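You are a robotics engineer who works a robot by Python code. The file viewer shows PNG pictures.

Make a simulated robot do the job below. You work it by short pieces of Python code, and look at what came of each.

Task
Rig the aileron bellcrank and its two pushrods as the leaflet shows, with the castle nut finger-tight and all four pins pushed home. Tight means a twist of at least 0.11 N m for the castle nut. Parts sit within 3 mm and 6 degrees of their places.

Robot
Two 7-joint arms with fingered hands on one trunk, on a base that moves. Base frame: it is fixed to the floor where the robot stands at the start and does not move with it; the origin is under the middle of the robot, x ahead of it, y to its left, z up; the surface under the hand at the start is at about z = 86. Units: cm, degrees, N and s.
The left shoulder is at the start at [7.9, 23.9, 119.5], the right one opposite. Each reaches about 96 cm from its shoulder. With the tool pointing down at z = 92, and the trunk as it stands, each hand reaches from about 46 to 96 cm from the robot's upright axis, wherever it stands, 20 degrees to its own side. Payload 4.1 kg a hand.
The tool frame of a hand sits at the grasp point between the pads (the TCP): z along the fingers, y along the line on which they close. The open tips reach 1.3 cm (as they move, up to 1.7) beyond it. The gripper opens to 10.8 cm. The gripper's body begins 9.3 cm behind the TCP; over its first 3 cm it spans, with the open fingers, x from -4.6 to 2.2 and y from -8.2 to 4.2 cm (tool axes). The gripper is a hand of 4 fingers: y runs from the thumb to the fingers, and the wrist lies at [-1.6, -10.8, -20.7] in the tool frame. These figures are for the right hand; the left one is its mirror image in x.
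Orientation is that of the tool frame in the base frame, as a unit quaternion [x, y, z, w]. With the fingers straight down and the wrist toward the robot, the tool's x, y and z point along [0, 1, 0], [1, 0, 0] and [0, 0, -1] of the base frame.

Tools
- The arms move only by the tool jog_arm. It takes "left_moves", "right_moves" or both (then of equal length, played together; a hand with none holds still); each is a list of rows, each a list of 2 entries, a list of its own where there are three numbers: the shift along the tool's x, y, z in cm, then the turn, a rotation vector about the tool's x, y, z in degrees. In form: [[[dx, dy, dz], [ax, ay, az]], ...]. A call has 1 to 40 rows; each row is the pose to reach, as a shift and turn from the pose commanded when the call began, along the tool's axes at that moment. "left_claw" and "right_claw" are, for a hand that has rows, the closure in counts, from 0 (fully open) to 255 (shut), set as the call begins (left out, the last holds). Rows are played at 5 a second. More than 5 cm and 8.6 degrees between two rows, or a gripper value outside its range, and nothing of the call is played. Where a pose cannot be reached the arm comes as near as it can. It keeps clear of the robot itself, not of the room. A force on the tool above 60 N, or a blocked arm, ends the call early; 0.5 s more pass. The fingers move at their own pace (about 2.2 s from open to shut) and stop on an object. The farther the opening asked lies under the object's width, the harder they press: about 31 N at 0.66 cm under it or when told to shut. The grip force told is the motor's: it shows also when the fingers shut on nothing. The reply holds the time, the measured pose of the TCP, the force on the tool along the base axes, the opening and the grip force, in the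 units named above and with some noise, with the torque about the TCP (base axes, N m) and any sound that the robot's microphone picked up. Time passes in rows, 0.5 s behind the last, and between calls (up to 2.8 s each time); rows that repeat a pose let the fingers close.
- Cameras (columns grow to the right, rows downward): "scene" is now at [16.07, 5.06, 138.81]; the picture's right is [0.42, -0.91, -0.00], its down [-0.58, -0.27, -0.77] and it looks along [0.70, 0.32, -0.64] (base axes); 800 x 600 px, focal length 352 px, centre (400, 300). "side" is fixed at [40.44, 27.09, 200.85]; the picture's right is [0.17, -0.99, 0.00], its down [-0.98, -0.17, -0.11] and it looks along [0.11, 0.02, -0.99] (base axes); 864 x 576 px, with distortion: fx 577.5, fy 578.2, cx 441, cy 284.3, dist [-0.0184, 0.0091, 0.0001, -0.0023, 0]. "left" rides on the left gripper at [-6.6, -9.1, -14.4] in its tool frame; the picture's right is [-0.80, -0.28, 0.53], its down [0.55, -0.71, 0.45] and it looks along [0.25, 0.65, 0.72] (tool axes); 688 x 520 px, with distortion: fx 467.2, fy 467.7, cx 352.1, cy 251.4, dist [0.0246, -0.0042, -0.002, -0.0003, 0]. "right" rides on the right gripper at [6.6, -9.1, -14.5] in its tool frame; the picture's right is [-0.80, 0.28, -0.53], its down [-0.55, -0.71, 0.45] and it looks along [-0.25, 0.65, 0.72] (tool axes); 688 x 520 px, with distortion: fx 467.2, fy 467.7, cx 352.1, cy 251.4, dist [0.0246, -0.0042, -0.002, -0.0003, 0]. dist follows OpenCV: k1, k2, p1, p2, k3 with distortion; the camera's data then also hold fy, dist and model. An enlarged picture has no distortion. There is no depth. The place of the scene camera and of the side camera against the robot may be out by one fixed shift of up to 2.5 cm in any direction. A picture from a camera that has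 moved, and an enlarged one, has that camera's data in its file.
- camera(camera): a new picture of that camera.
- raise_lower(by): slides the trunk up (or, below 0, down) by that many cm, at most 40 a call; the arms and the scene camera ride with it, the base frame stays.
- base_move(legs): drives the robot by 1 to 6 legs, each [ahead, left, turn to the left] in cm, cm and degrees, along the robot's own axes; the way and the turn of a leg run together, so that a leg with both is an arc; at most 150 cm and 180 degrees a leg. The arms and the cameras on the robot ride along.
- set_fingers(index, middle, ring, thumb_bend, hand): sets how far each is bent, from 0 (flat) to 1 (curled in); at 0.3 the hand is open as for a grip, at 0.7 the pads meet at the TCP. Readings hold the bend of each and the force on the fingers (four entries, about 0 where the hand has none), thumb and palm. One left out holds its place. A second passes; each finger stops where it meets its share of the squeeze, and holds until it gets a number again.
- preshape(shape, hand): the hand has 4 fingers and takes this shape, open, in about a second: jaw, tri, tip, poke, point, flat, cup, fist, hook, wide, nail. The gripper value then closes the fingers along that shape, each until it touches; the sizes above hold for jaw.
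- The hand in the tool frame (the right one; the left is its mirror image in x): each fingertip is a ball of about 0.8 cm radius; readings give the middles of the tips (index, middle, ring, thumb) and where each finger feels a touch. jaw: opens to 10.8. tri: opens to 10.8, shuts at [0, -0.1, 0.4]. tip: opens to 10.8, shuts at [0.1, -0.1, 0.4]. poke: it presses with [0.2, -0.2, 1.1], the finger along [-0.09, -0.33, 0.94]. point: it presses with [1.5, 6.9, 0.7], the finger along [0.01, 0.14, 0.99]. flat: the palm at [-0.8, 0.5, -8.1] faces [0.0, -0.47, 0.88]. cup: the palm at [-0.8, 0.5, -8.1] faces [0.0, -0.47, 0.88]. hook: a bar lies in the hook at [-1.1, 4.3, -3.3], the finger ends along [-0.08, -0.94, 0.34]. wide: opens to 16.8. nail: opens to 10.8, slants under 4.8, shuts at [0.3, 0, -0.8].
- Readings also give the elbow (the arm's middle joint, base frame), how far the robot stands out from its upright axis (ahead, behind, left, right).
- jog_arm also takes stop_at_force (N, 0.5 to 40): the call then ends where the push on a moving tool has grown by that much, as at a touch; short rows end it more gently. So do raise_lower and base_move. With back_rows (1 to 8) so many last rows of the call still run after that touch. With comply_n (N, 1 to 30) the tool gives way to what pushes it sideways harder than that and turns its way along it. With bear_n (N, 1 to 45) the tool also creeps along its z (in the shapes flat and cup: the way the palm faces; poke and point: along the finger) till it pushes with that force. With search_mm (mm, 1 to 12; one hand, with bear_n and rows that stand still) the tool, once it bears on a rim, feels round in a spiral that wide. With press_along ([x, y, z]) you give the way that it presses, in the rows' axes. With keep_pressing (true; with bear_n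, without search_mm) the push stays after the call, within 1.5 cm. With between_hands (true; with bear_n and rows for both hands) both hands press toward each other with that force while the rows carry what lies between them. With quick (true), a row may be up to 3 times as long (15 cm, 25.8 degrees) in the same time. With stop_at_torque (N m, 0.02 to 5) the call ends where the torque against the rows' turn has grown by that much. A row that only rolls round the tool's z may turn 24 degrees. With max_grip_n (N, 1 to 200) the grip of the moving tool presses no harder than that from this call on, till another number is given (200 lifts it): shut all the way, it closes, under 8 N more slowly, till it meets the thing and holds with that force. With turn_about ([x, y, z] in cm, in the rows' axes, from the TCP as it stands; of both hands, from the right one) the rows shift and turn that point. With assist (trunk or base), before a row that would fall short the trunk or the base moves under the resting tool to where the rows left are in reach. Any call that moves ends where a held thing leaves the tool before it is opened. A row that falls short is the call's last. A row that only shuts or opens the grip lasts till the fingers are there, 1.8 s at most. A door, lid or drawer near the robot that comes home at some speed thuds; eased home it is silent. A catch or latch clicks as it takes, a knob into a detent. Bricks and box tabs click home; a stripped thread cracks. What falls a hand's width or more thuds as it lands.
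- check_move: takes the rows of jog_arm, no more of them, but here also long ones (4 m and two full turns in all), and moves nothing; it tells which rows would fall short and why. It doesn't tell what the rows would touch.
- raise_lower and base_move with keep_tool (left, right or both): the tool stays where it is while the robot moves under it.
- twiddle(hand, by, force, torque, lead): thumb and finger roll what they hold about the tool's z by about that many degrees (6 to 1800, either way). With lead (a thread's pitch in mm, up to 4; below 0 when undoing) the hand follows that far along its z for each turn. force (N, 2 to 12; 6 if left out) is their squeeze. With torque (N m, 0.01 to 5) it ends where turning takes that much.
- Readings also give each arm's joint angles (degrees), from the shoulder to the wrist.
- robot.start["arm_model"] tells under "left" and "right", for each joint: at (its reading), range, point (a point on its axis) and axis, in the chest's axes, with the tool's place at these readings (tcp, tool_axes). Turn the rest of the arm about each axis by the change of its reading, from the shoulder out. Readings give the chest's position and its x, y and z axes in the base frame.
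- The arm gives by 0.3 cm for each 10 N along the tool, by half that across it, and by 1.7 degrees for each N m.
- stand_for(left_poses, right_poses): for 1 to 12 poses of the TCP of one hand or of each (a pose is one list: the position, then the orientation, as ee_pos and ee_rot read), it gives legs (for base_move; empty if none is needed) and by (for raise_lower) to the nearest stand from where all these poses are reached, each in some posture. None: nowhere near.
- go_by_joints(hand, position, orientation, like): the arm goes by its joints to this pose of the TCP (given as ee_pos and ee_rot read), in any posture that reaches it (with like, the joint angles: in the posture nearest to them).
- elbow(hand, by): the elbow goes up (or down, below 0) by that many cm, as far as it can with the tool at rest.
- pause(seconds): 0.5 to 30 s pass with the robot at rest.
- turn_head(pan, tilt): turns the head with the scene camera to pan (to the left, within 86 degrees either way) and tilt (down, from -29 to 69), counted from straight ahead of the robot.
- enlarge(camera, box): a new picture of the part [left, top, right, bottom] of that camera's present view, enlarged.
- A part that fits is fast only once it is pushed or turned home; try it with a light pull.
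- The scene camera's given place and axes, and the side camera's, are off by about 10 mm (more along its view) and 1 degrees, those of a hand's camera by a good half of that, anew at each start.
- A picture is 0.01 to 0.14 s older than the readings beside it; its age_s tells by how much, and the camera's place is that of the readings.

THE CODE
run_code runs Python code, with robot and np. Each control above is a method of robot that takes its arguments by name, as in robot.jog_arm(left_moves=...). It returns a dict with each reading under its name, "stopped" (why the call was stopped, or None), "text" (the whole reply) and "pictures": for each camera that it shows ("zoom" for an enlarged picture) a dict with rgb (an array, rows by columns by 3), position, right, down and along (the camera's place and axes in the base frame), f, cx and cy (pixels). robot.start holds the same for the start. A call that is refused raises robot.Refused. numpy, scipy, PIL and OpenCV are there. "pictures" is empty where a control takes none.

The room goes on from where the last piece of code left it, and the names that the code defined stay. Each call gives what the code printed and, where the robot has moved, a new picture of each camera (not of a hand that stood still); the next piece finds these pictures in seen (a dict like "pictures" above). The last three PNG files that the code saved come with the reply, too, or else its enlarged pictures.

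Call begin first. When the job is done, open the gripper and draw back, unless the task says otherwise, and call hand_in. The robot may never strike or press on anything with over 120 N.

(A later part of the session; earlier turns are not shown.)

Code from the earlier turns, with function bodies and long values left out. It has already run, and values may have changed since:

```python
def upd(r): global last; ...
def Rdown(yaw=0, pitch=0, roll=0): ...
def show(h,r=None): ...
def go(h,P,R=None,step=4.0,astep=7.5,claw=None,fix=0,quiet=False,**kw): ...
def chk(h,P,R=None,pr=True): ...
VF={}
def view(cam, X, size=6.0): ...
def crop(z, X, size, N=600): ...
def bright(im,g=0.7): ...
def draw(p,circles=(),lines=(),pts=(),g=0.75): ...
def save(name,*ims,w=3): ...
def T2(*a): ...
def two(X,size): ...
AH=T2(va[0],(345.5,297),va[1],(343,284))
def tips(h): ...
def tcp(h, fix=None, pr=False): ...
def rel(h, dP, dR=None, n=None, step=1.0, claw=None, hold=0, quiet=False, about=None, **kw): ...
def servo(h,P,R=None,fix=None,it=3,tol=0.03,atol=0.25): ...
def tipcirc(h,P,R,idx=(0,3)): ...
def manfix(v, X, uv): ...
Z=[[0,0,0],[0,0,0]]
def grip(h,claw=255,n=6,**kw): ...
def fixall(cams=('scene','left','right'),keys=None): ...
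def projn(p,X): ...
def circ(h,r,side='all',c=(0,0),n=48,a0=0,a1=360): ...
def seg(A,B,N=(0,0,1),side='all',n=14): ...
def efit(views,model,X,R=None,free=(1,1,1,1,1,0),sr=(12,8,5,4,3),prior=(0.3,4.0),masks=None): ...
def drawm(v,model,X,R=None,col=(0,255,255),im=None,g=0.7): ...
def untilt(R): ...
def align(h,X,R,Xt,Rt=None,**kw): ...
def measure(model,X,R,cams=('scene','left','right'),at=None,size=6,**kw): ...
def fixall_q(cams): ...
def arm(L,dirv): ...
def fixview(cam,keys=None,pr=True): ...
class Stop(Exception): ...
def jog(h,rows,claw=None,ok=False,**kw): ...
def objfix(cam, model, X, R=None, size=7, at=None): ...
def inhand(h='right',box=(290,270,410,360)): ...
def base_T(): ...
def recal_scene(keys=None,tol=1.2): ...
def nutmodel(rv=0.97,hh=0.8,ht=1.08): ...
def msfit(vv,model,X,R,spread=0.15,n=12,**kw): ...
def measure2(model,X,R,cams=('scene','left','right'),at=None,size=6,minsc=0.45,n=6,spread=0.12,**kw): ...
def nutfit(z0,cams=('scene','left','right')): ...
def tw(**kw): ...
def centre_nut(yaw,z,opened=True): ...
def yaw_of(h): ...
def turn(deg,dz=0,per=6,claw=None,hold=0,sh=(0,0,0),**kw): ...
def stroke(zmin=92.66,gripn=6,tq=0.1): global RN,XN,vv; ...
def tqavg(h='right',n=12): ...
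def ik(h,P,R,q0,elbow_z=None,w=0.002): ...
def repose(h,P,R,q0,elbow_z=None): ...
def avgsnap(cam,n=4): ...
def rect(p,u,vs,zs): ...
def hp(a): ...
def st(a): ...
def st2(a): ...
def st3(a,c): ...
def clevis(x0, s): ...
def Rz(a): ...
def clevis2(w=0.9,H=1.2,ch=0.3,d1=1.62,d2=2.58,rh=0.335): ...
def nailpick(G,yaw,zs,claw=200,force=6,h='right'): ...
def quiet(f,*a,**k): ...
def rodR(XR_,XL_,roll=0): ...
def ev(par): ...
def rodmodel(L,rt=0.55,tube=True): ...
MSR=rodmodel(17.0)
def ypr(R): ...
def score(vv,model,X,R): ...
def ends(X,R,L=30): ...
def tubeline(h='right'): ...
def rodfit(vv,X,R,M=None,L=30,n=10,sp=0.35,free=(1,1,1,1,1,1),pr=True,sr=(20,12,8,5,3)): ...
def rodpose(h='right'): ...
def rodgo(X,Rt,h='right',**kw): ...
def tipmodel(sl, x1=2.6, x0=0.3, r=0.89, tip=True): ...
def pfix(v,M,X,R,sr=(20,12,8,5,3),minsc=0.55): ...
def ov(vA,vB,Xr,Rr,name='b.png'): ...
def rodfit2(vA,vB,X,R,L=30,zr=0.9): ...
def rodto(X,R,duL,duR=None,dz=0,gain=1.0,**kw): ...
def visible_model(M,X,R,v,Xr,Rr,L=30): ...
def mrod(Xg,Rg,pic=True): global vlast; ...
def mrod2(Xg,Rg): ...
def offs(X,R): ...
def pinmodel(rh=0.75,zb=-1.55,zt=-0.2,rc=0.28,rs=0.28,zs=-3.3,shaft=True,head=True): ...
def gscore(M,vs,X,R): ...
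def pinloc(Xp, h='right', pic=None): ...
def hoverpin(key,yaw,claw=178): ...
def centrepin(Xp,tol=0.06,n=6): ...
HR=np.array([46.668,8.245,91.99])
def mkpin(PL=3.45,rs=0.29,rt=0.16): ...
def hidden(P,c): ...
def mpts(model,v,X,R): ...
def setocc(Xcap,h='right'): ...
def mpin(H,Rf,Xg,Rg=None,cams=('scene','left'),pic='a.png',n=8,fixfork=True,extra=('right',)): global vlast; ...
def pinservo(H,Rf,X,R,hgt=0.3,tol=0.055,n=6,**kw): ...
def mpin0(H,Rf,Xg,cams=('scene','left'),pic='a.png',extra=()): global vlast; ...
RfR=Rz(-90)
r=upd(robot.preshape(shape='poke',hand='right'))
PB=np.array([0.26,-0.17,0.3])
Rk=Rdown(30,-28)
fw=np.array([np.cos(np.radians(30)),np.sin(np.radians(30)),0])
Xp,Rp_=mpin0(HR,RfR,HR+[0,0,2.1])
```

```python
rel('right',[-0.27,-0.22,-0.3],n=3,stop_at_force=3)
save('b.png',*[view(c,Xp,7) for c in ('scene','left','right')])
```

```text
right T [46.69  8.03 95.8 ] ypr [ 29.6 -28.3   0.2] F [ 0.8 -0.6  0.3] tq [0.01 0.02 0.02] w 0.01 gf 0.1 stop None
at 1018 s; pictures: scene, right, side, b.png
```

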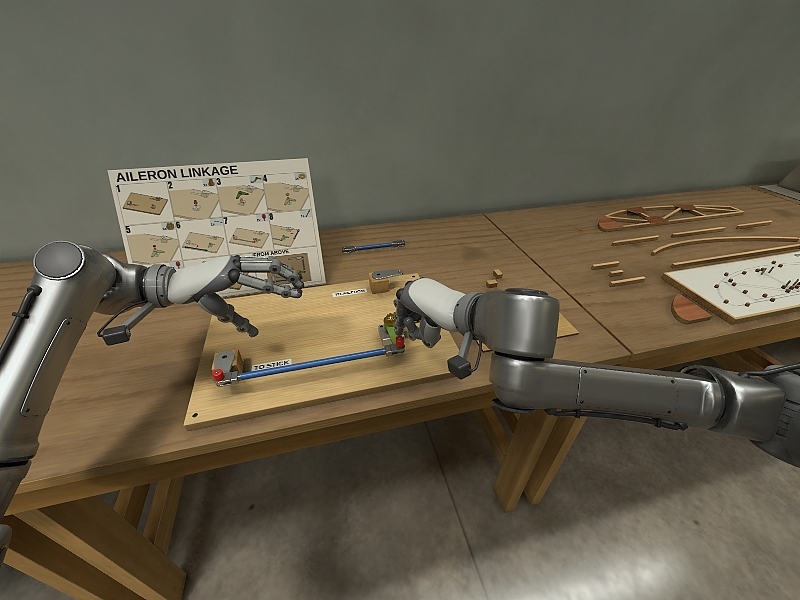

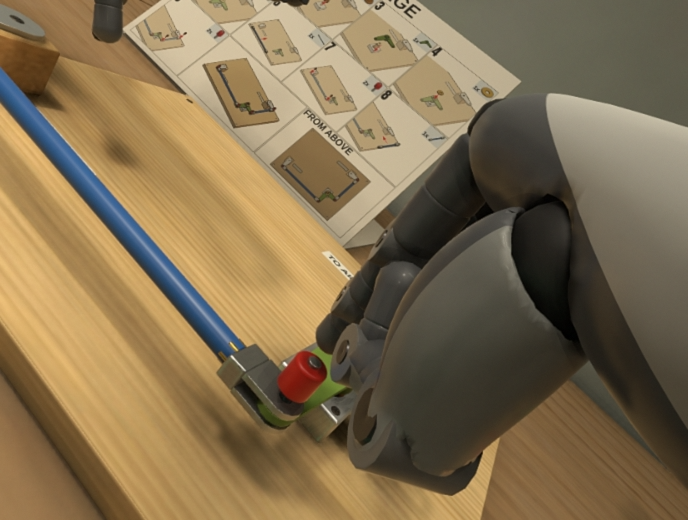

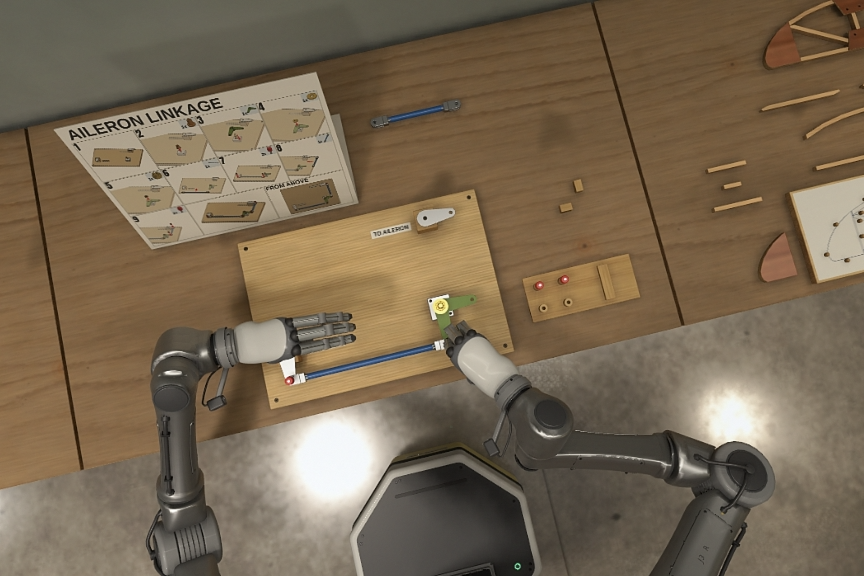

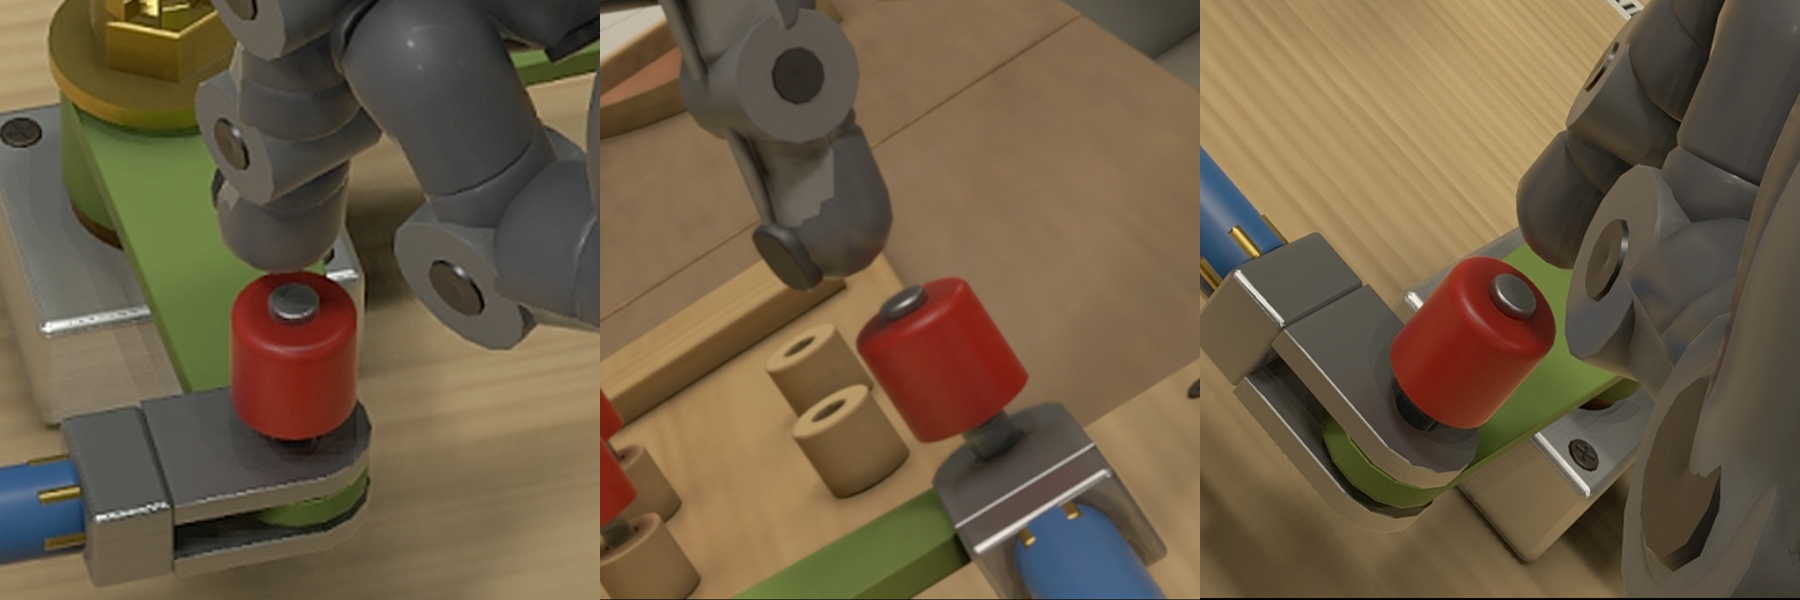

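```python
def snd(r):
    return [l for l in r['text'].split('\n') if 'sound' in l.lower() or 'hear' in l.lower() or 'microph' in l.lower()]
rel('right',[-0.07,-0.08,-0.2],n=2,quiet=True)
r=rel('right',[0,0,-2.0],n=14,stop_at_force=15); print(snd(r))
save('b.png',*[view(c,HR+[0,0,1.6],7) for c in ('scene','left','right')])
print(tips('right')[0])
```

```text
SOUND heard snap
right T [46.61  7.96 93.96] ypr [ 29.7 -28.5  -0. ] F [-0.  -0.8 10.8] tq [ 0.1  -0.04 -0.01] w 0.01 gf 0.1 stop None
['heard: snap']
[0.23 0.21 0.28]
at 1022 s; pictures: scene, right, side, b.png
```

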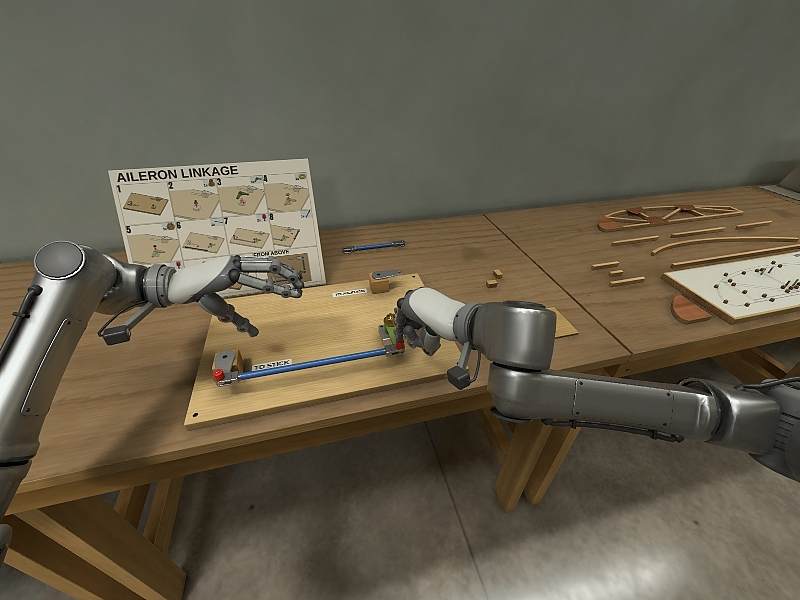

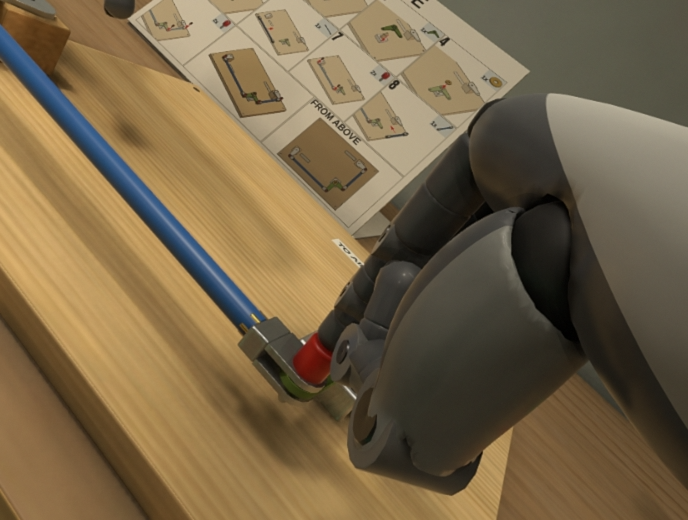

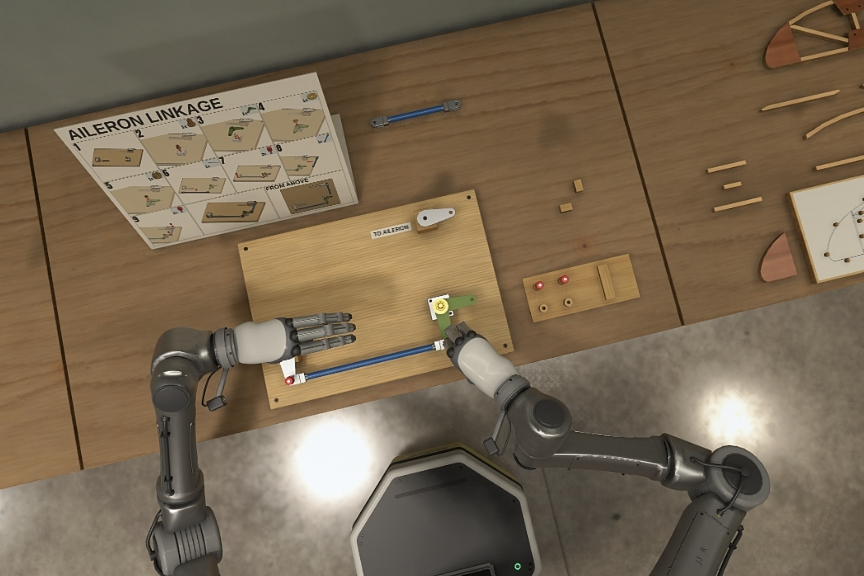

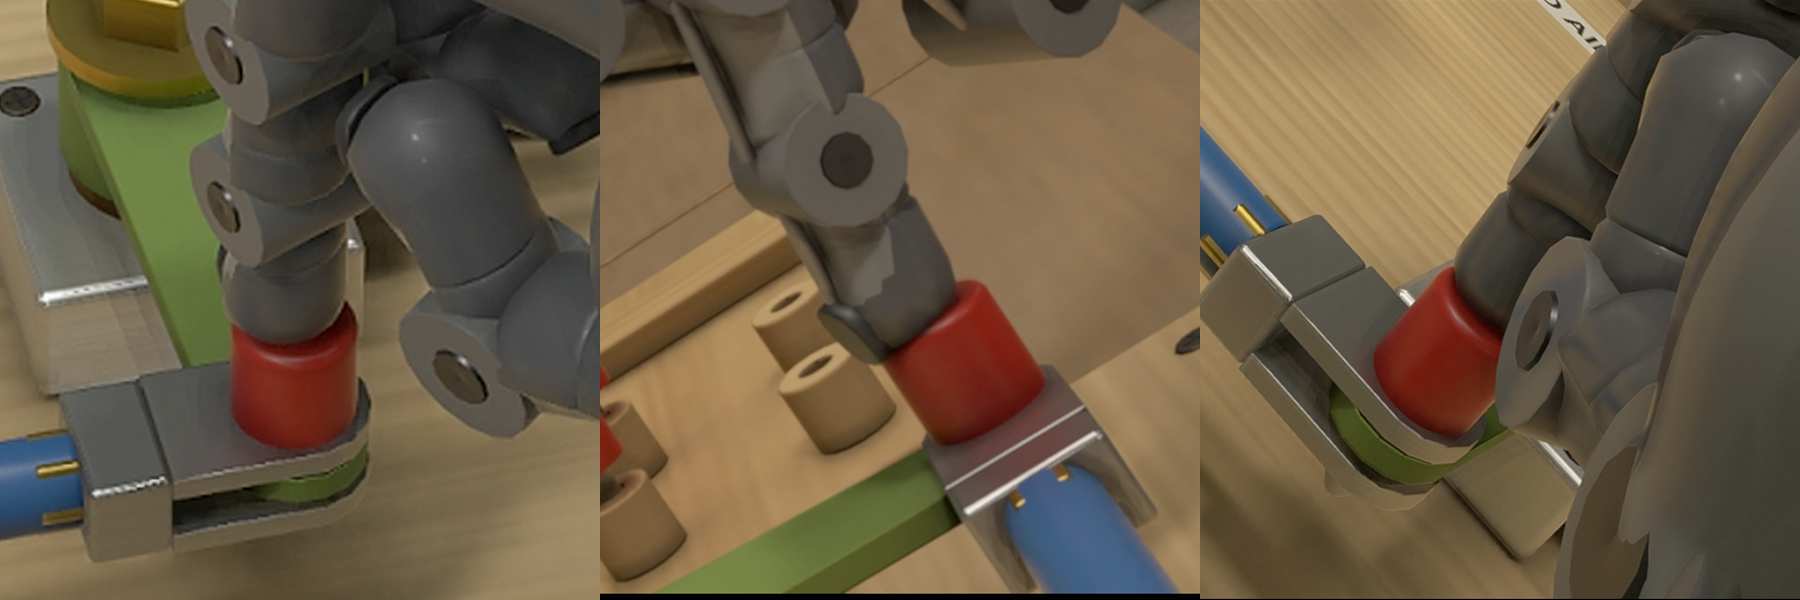

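```python
r=rel('right',[0,0,-0.5],n=4,stop_at_force=4); print(snd(r))
rel('right',[0,0,3.5],step=0.7)
Xp,Rp_=mpin0(HR,RfR,HR+[0,0,1.6],extra=('right',))
```

```text
right T [46.56  7.97 94.11] ypr [ 29.7 -28.9  -0.2] F [0.2 0.5 4.8] tq [ 0.02 -0.02  0.01] w 0.01 gf 0.0 stop stopped in row 3 (right hand): the force on the tool changed by as much as was asked; the commanded pose now lies on the row's line, as far along as the tool got
[]
right T [46.57  8.   97.54] ypr [ 29.7 -28.3   0. ] F [ 0.3  0.1 -0.1] tq [-0.01  0.03  0.  ] w 0.01 gf 0.0 stop None
[(array([-0.026,  0.068]), 0.86), (array([-0.052, -0.088]), 1.0), (array([0.135, 0.07 ]), 0.53)] cap [-0.003 -0.001  1.53 ] gap -0.02 lean [-0.1 -0.1] [1.   0.99 0.63]
at 1024 s; pictures: scene, right, side, a.png
```

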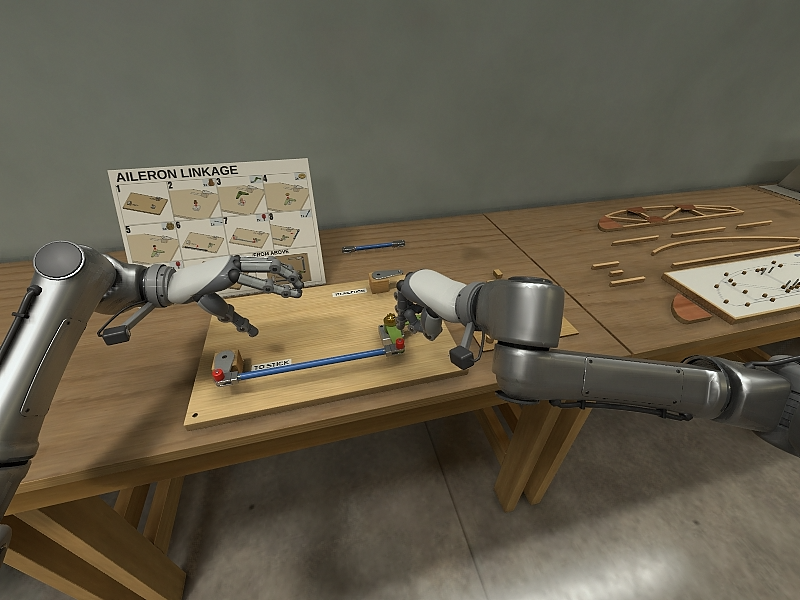

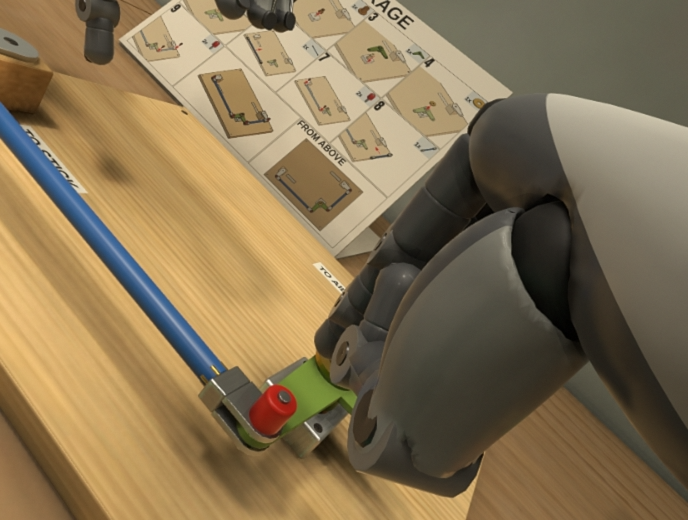

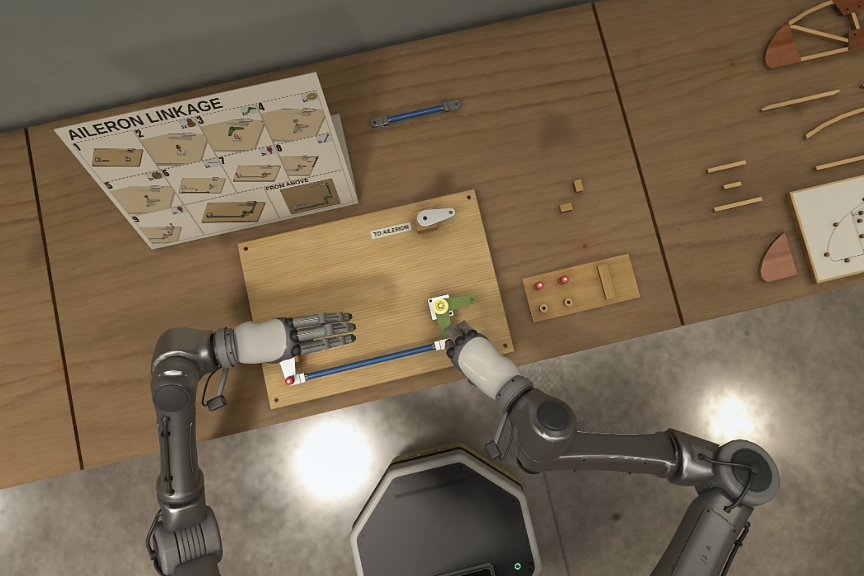

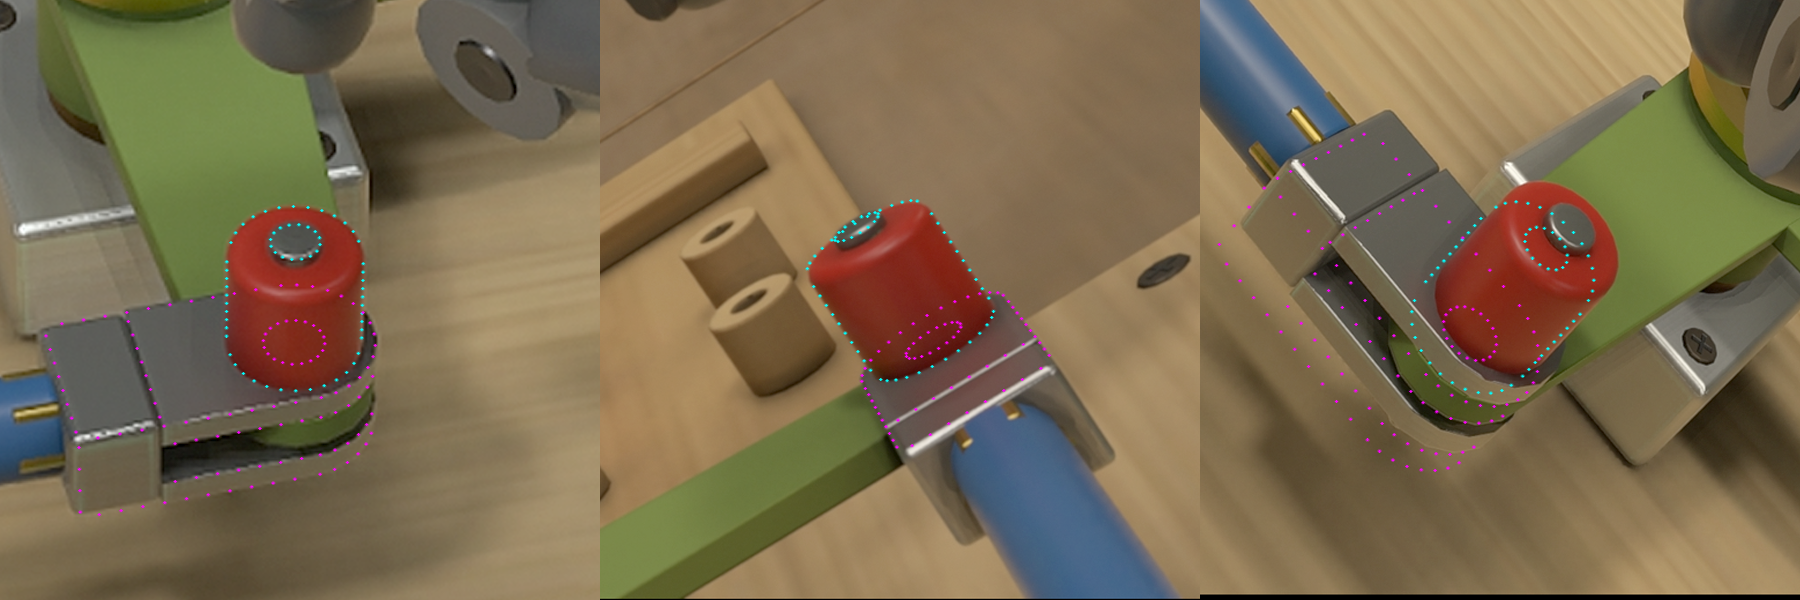

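```python
go('right',[48,2,104],Rdown(20,-14),step=2.5,astep=5)
go('right',[54,-10,104],Rdown(0,0),step=3,astep=5)
go('left',[50,34,106],Rdown(-92,-44),step=3)
go('left',[34,58,110],Rdown(-80,-44),step=4)
z=robot.enlarge(camera='scene',box=[105,155,335,327])
print(base_T())
```

```text
right T [ 48.14   1.69 104.11] ypr [ 20.1 -13.8   0.3] F [ 1.2  0.2 -0.5] tq [-0.01  0.01  0.01] w 0.01 gf 0.1 stop None
right T [ 53.99 -10.17 103.83] ypr [-0.1 -0.1  0.1] F [0.2 0.  1. ] tq [ 0.01 -0.    0.01] w 0.01 gf 0.0 stop None
left T [ 50.25  34.26 105.65] ypr [-91.8 -44.   -0. ] F [ 0.5 -0.   0.6] tq [-0.01  0.    0.  ] w 10.55 gf 0.1 stop None
left T [ 33.88  57.6  110.1 ] ypr [-80.5 -43.9   0.2] F [-0.3 -1.6 -0.3] tq [-0.02 -0.02 -0.03] w 10.55 gf 0.1 stop None
(array([-12.266,  22.33 ]), np.float64(0.010368577376059562))
at 1031 s; pictures: scene, right, left, side, 4035_zoom.png
```

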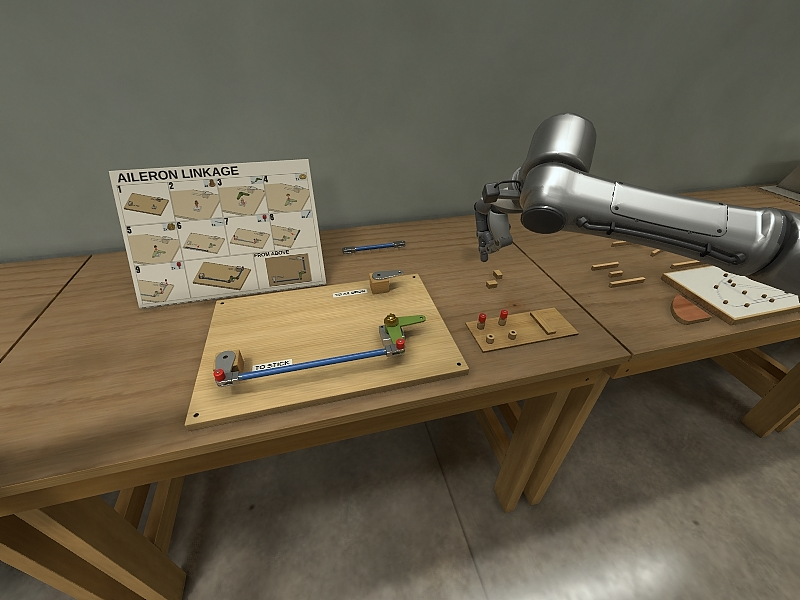

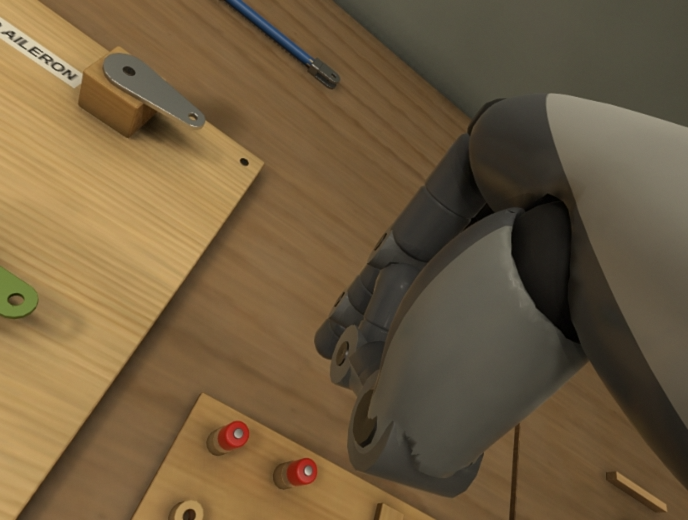

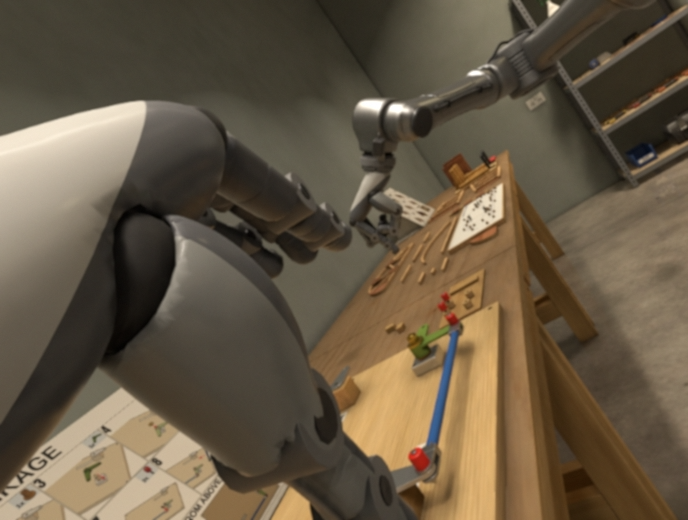

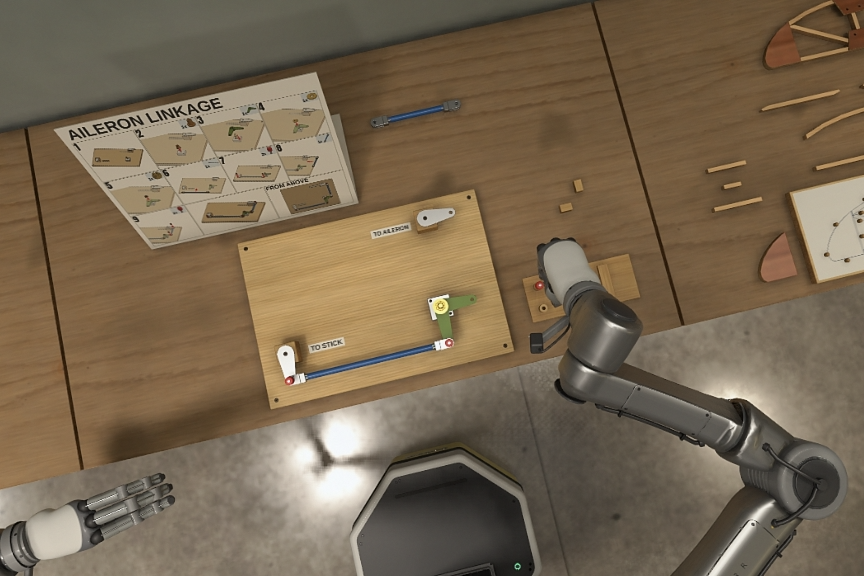

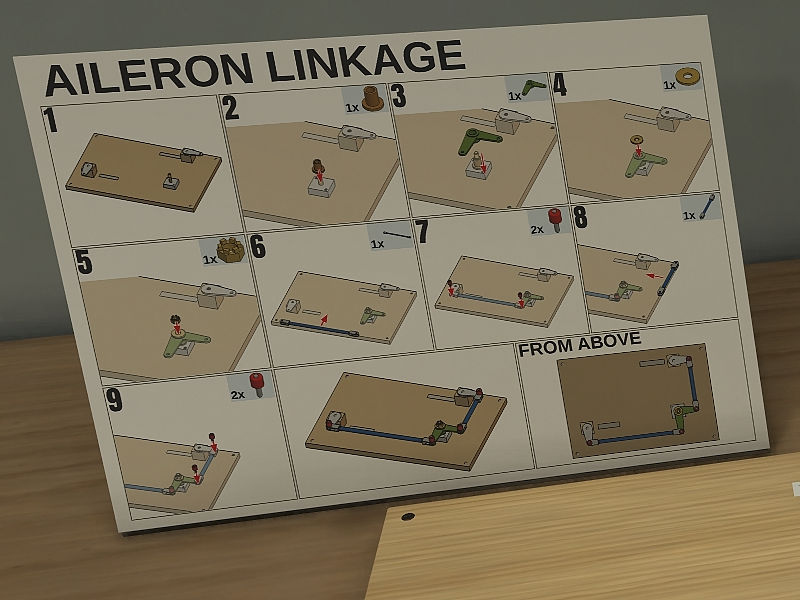

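```python
r=upd(robot.base_move(legs=[[23,-1,0]])); print(r['stopped'],base_T()); show('right'); show('left')
r=upd(robot.preshape(shape='nail',hand='right')); grip('right',200,6)
r=upd(robot.turn_head(pan=-22,tilt=48))
VF.pop('scene',None); fixview('scene')
XS=np.array([93.3,4.0,86.64]); RS=Rz(90)
vv=[view(c,XS+RS[:,0]*s*8,6) for c in ('side','scene') for s in (1,-1)]
XS,RS=rodfit(vv,XS,RS,L=17,n=6,sp=0.2)
save('a.png',*[drawm(v,MSR,XS,RS) for v in vv],w=2)
```

```text
None (array([10.619, 21.172]), np.float64(-0.18963142262393973))
right T [ 77.09 -11.02 103.68] ypr [-0.1  0.  -0.2] F [0.7 0.3 1.1] tq [-0.01  0.    0.  ] w 0.01 gf 0.0 stop None
left T [ 56.94  56.61 110.08] ypr [-80.5 -43.8   0.1] F [ 0.  -0.2  0. ] tq [ 0.01 -0.03 -0.02] w 10.55 gf 0.0 stop None
right T [ 77.03 -11.12 103.86] ypr [-0.1  0.  -0.2] F [0.2 0.1 0.1] tq [-0.01  0.    0.01] w 2.39 gf 0.0 stop None
   tips [[0.19, 2.04, -0.82], [-0.02, -2.0, -0.95]] [0.1, 0.1, 0.0, 0.1, 0.0, 0.0]
fix scene ['cFR', 'cBL', 's1', 'apiv'] of 4 [ 0.002 -0.145 -0.182] [-0.058  0.066 -0.03 ] chi 10.5
rod [93.315  4.008 86.535] [90.08  0.04 -0.15] L [93.303 12.508 86.529] R [93.327 -4.492 86.542] [0.97 0.96 0.89 0.91]
at 1039 s; pictures: scene, right, left, side, a.png
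```

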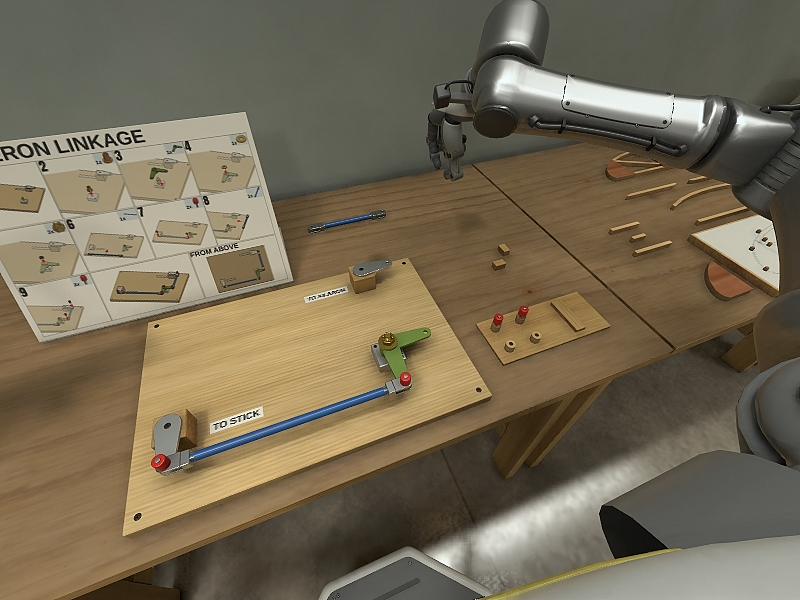

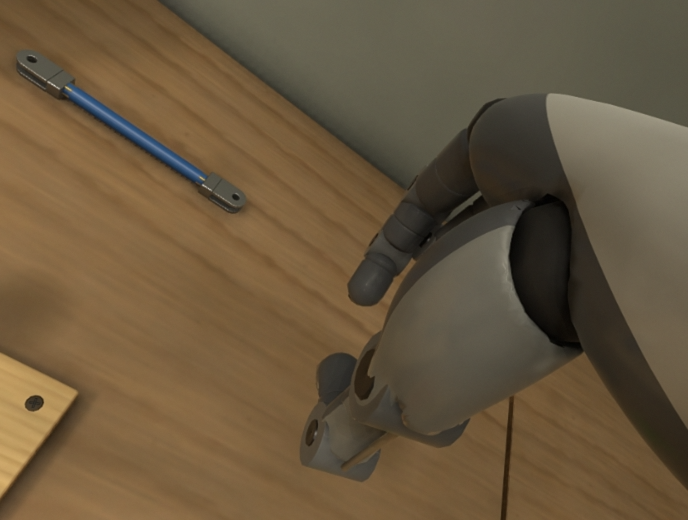

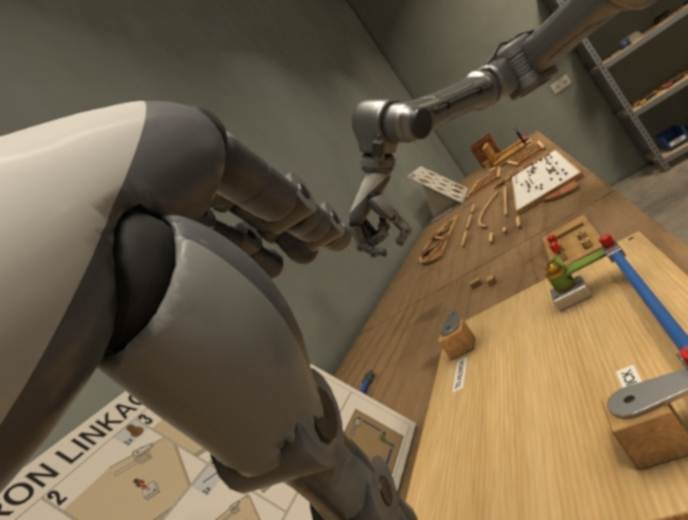

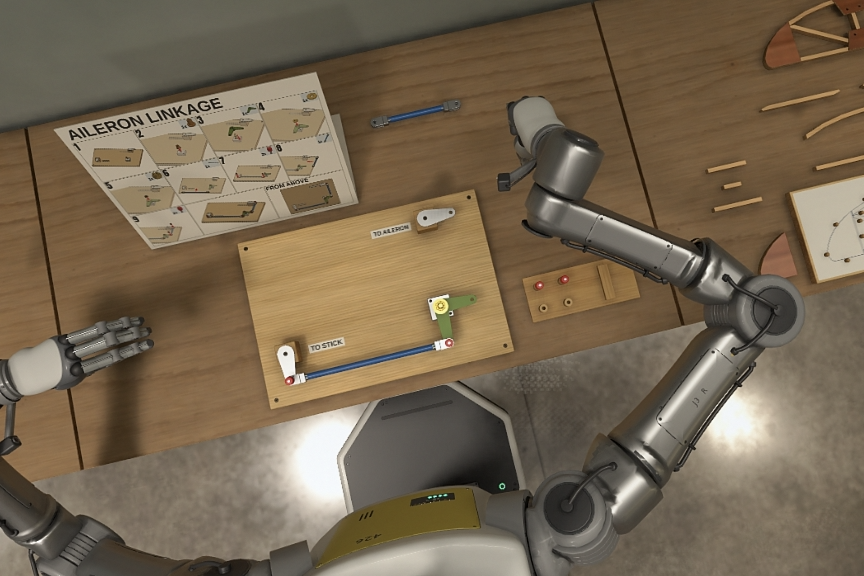

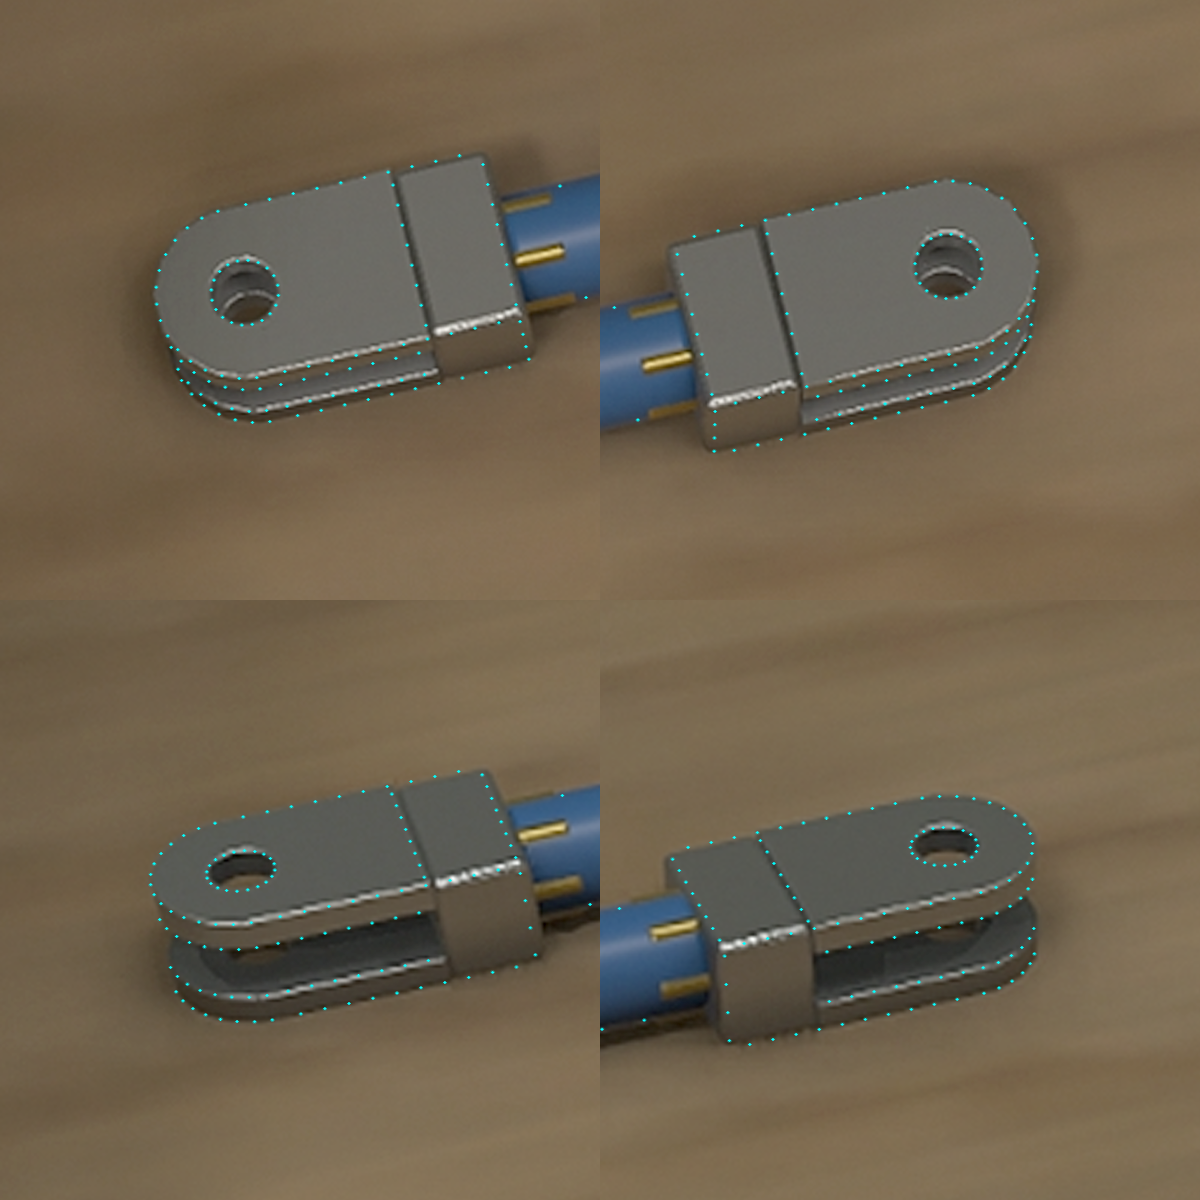

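```python
print(AH, [ (k,len(globals()[k])) for k in ('MH','MA','MH3','MA3','MHs','MAs')])
BH=np.array([53.525,2.17,91.76]); MB=tipmodel(0.075); MAH=tipmodel(0.145)
vb=[view(c,BH+[0,0.8,0],6) for c in ('side','scene','left')]; va=[view(c,AH+[0,0.8,0],6) for c in ('side','scene','left')]
BH,RB=quiet(efit,vb[:2],MB,BH,Rz(89),free=(1,1,1,0,0,1),sr=(20,12,8,5,3),prior=(0.5,4)); print(BH.round(3),ypr(RB),score(vb,MB,BH,RB))
AH2,RA=quiet(efit,va[:2],MAH,AH,Rz(90),free=(1,1,1,0,0,1),sr=(20,12,8,5,3),prior=(0.5,4)); print(AH2.round(3),ypr(RA),score(va,MAH,AH2,RA),np.linalg.norm(AH2-BH))
save('a.png',*[drawm(v,MB,BH,RB) for v in vb],*[drawm(v,MAH,AH2,RA) for v in va])
G=np.array([93.31,6.3]); NP=np.array([0.27,0.05,0]); Rp=Rdown(0,1.0)
chk('right',np.r_[G,86.3],Rp)
go('right',np.r_[G,94]-Rp@NP,Rp,step=3)
go('right',np.r_[G,88.05]-Rp@NP,Rp,step=1.5,stop_at_force=4)
save('b.png',view('right',np.r_[G,87.2],8),view('scene',np.r_[G,87.2],10),view('left',np.r_[G,87.2],10))
```

```text
[70.641  2.221 91.806] [('MH', 7), ('MA', 7), ('MH3', 7), ('MA3', 7), ('MHs', 4), ('MAs', 4)]
[53.541  2.175 91.84 ] [89.57  0.    0.  ] [0.9701126010361969, 0.9944321228211092, 0.3819172850659736]
[70.634  2.225 91.794] [89.84  0.    0.  ] [0.9788713729396212, 0.9198312334996097, 0.18830358525931506] 17.093199614002213
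every row is in reach
right fingertips at the last pose, as now bent (base frame): [[84.8, 44.0, 87.2], [83.1, 42.0, 91.5], [83.5, 40.2, 92.4], [81.2, 42.2, 87.3]]
right T [93.09  6.1  94.12] ypr [-0.1  1.2 -0.1] F [-0.3 -0.7  0.3] tq [-0.03 -0.02  0.  ] w 2.39 gf 0.0 stop None
right T [93.4   5.86 87.87] ypr [-0.1  1.2 -0.1] F [ 0.6 -0.6  0.5] tq [-0.02  0.03 -0.04] w 2.39 gf 0.0 stop None
at 1044 s; pictures: scene, right, side, a.png, b.png
```

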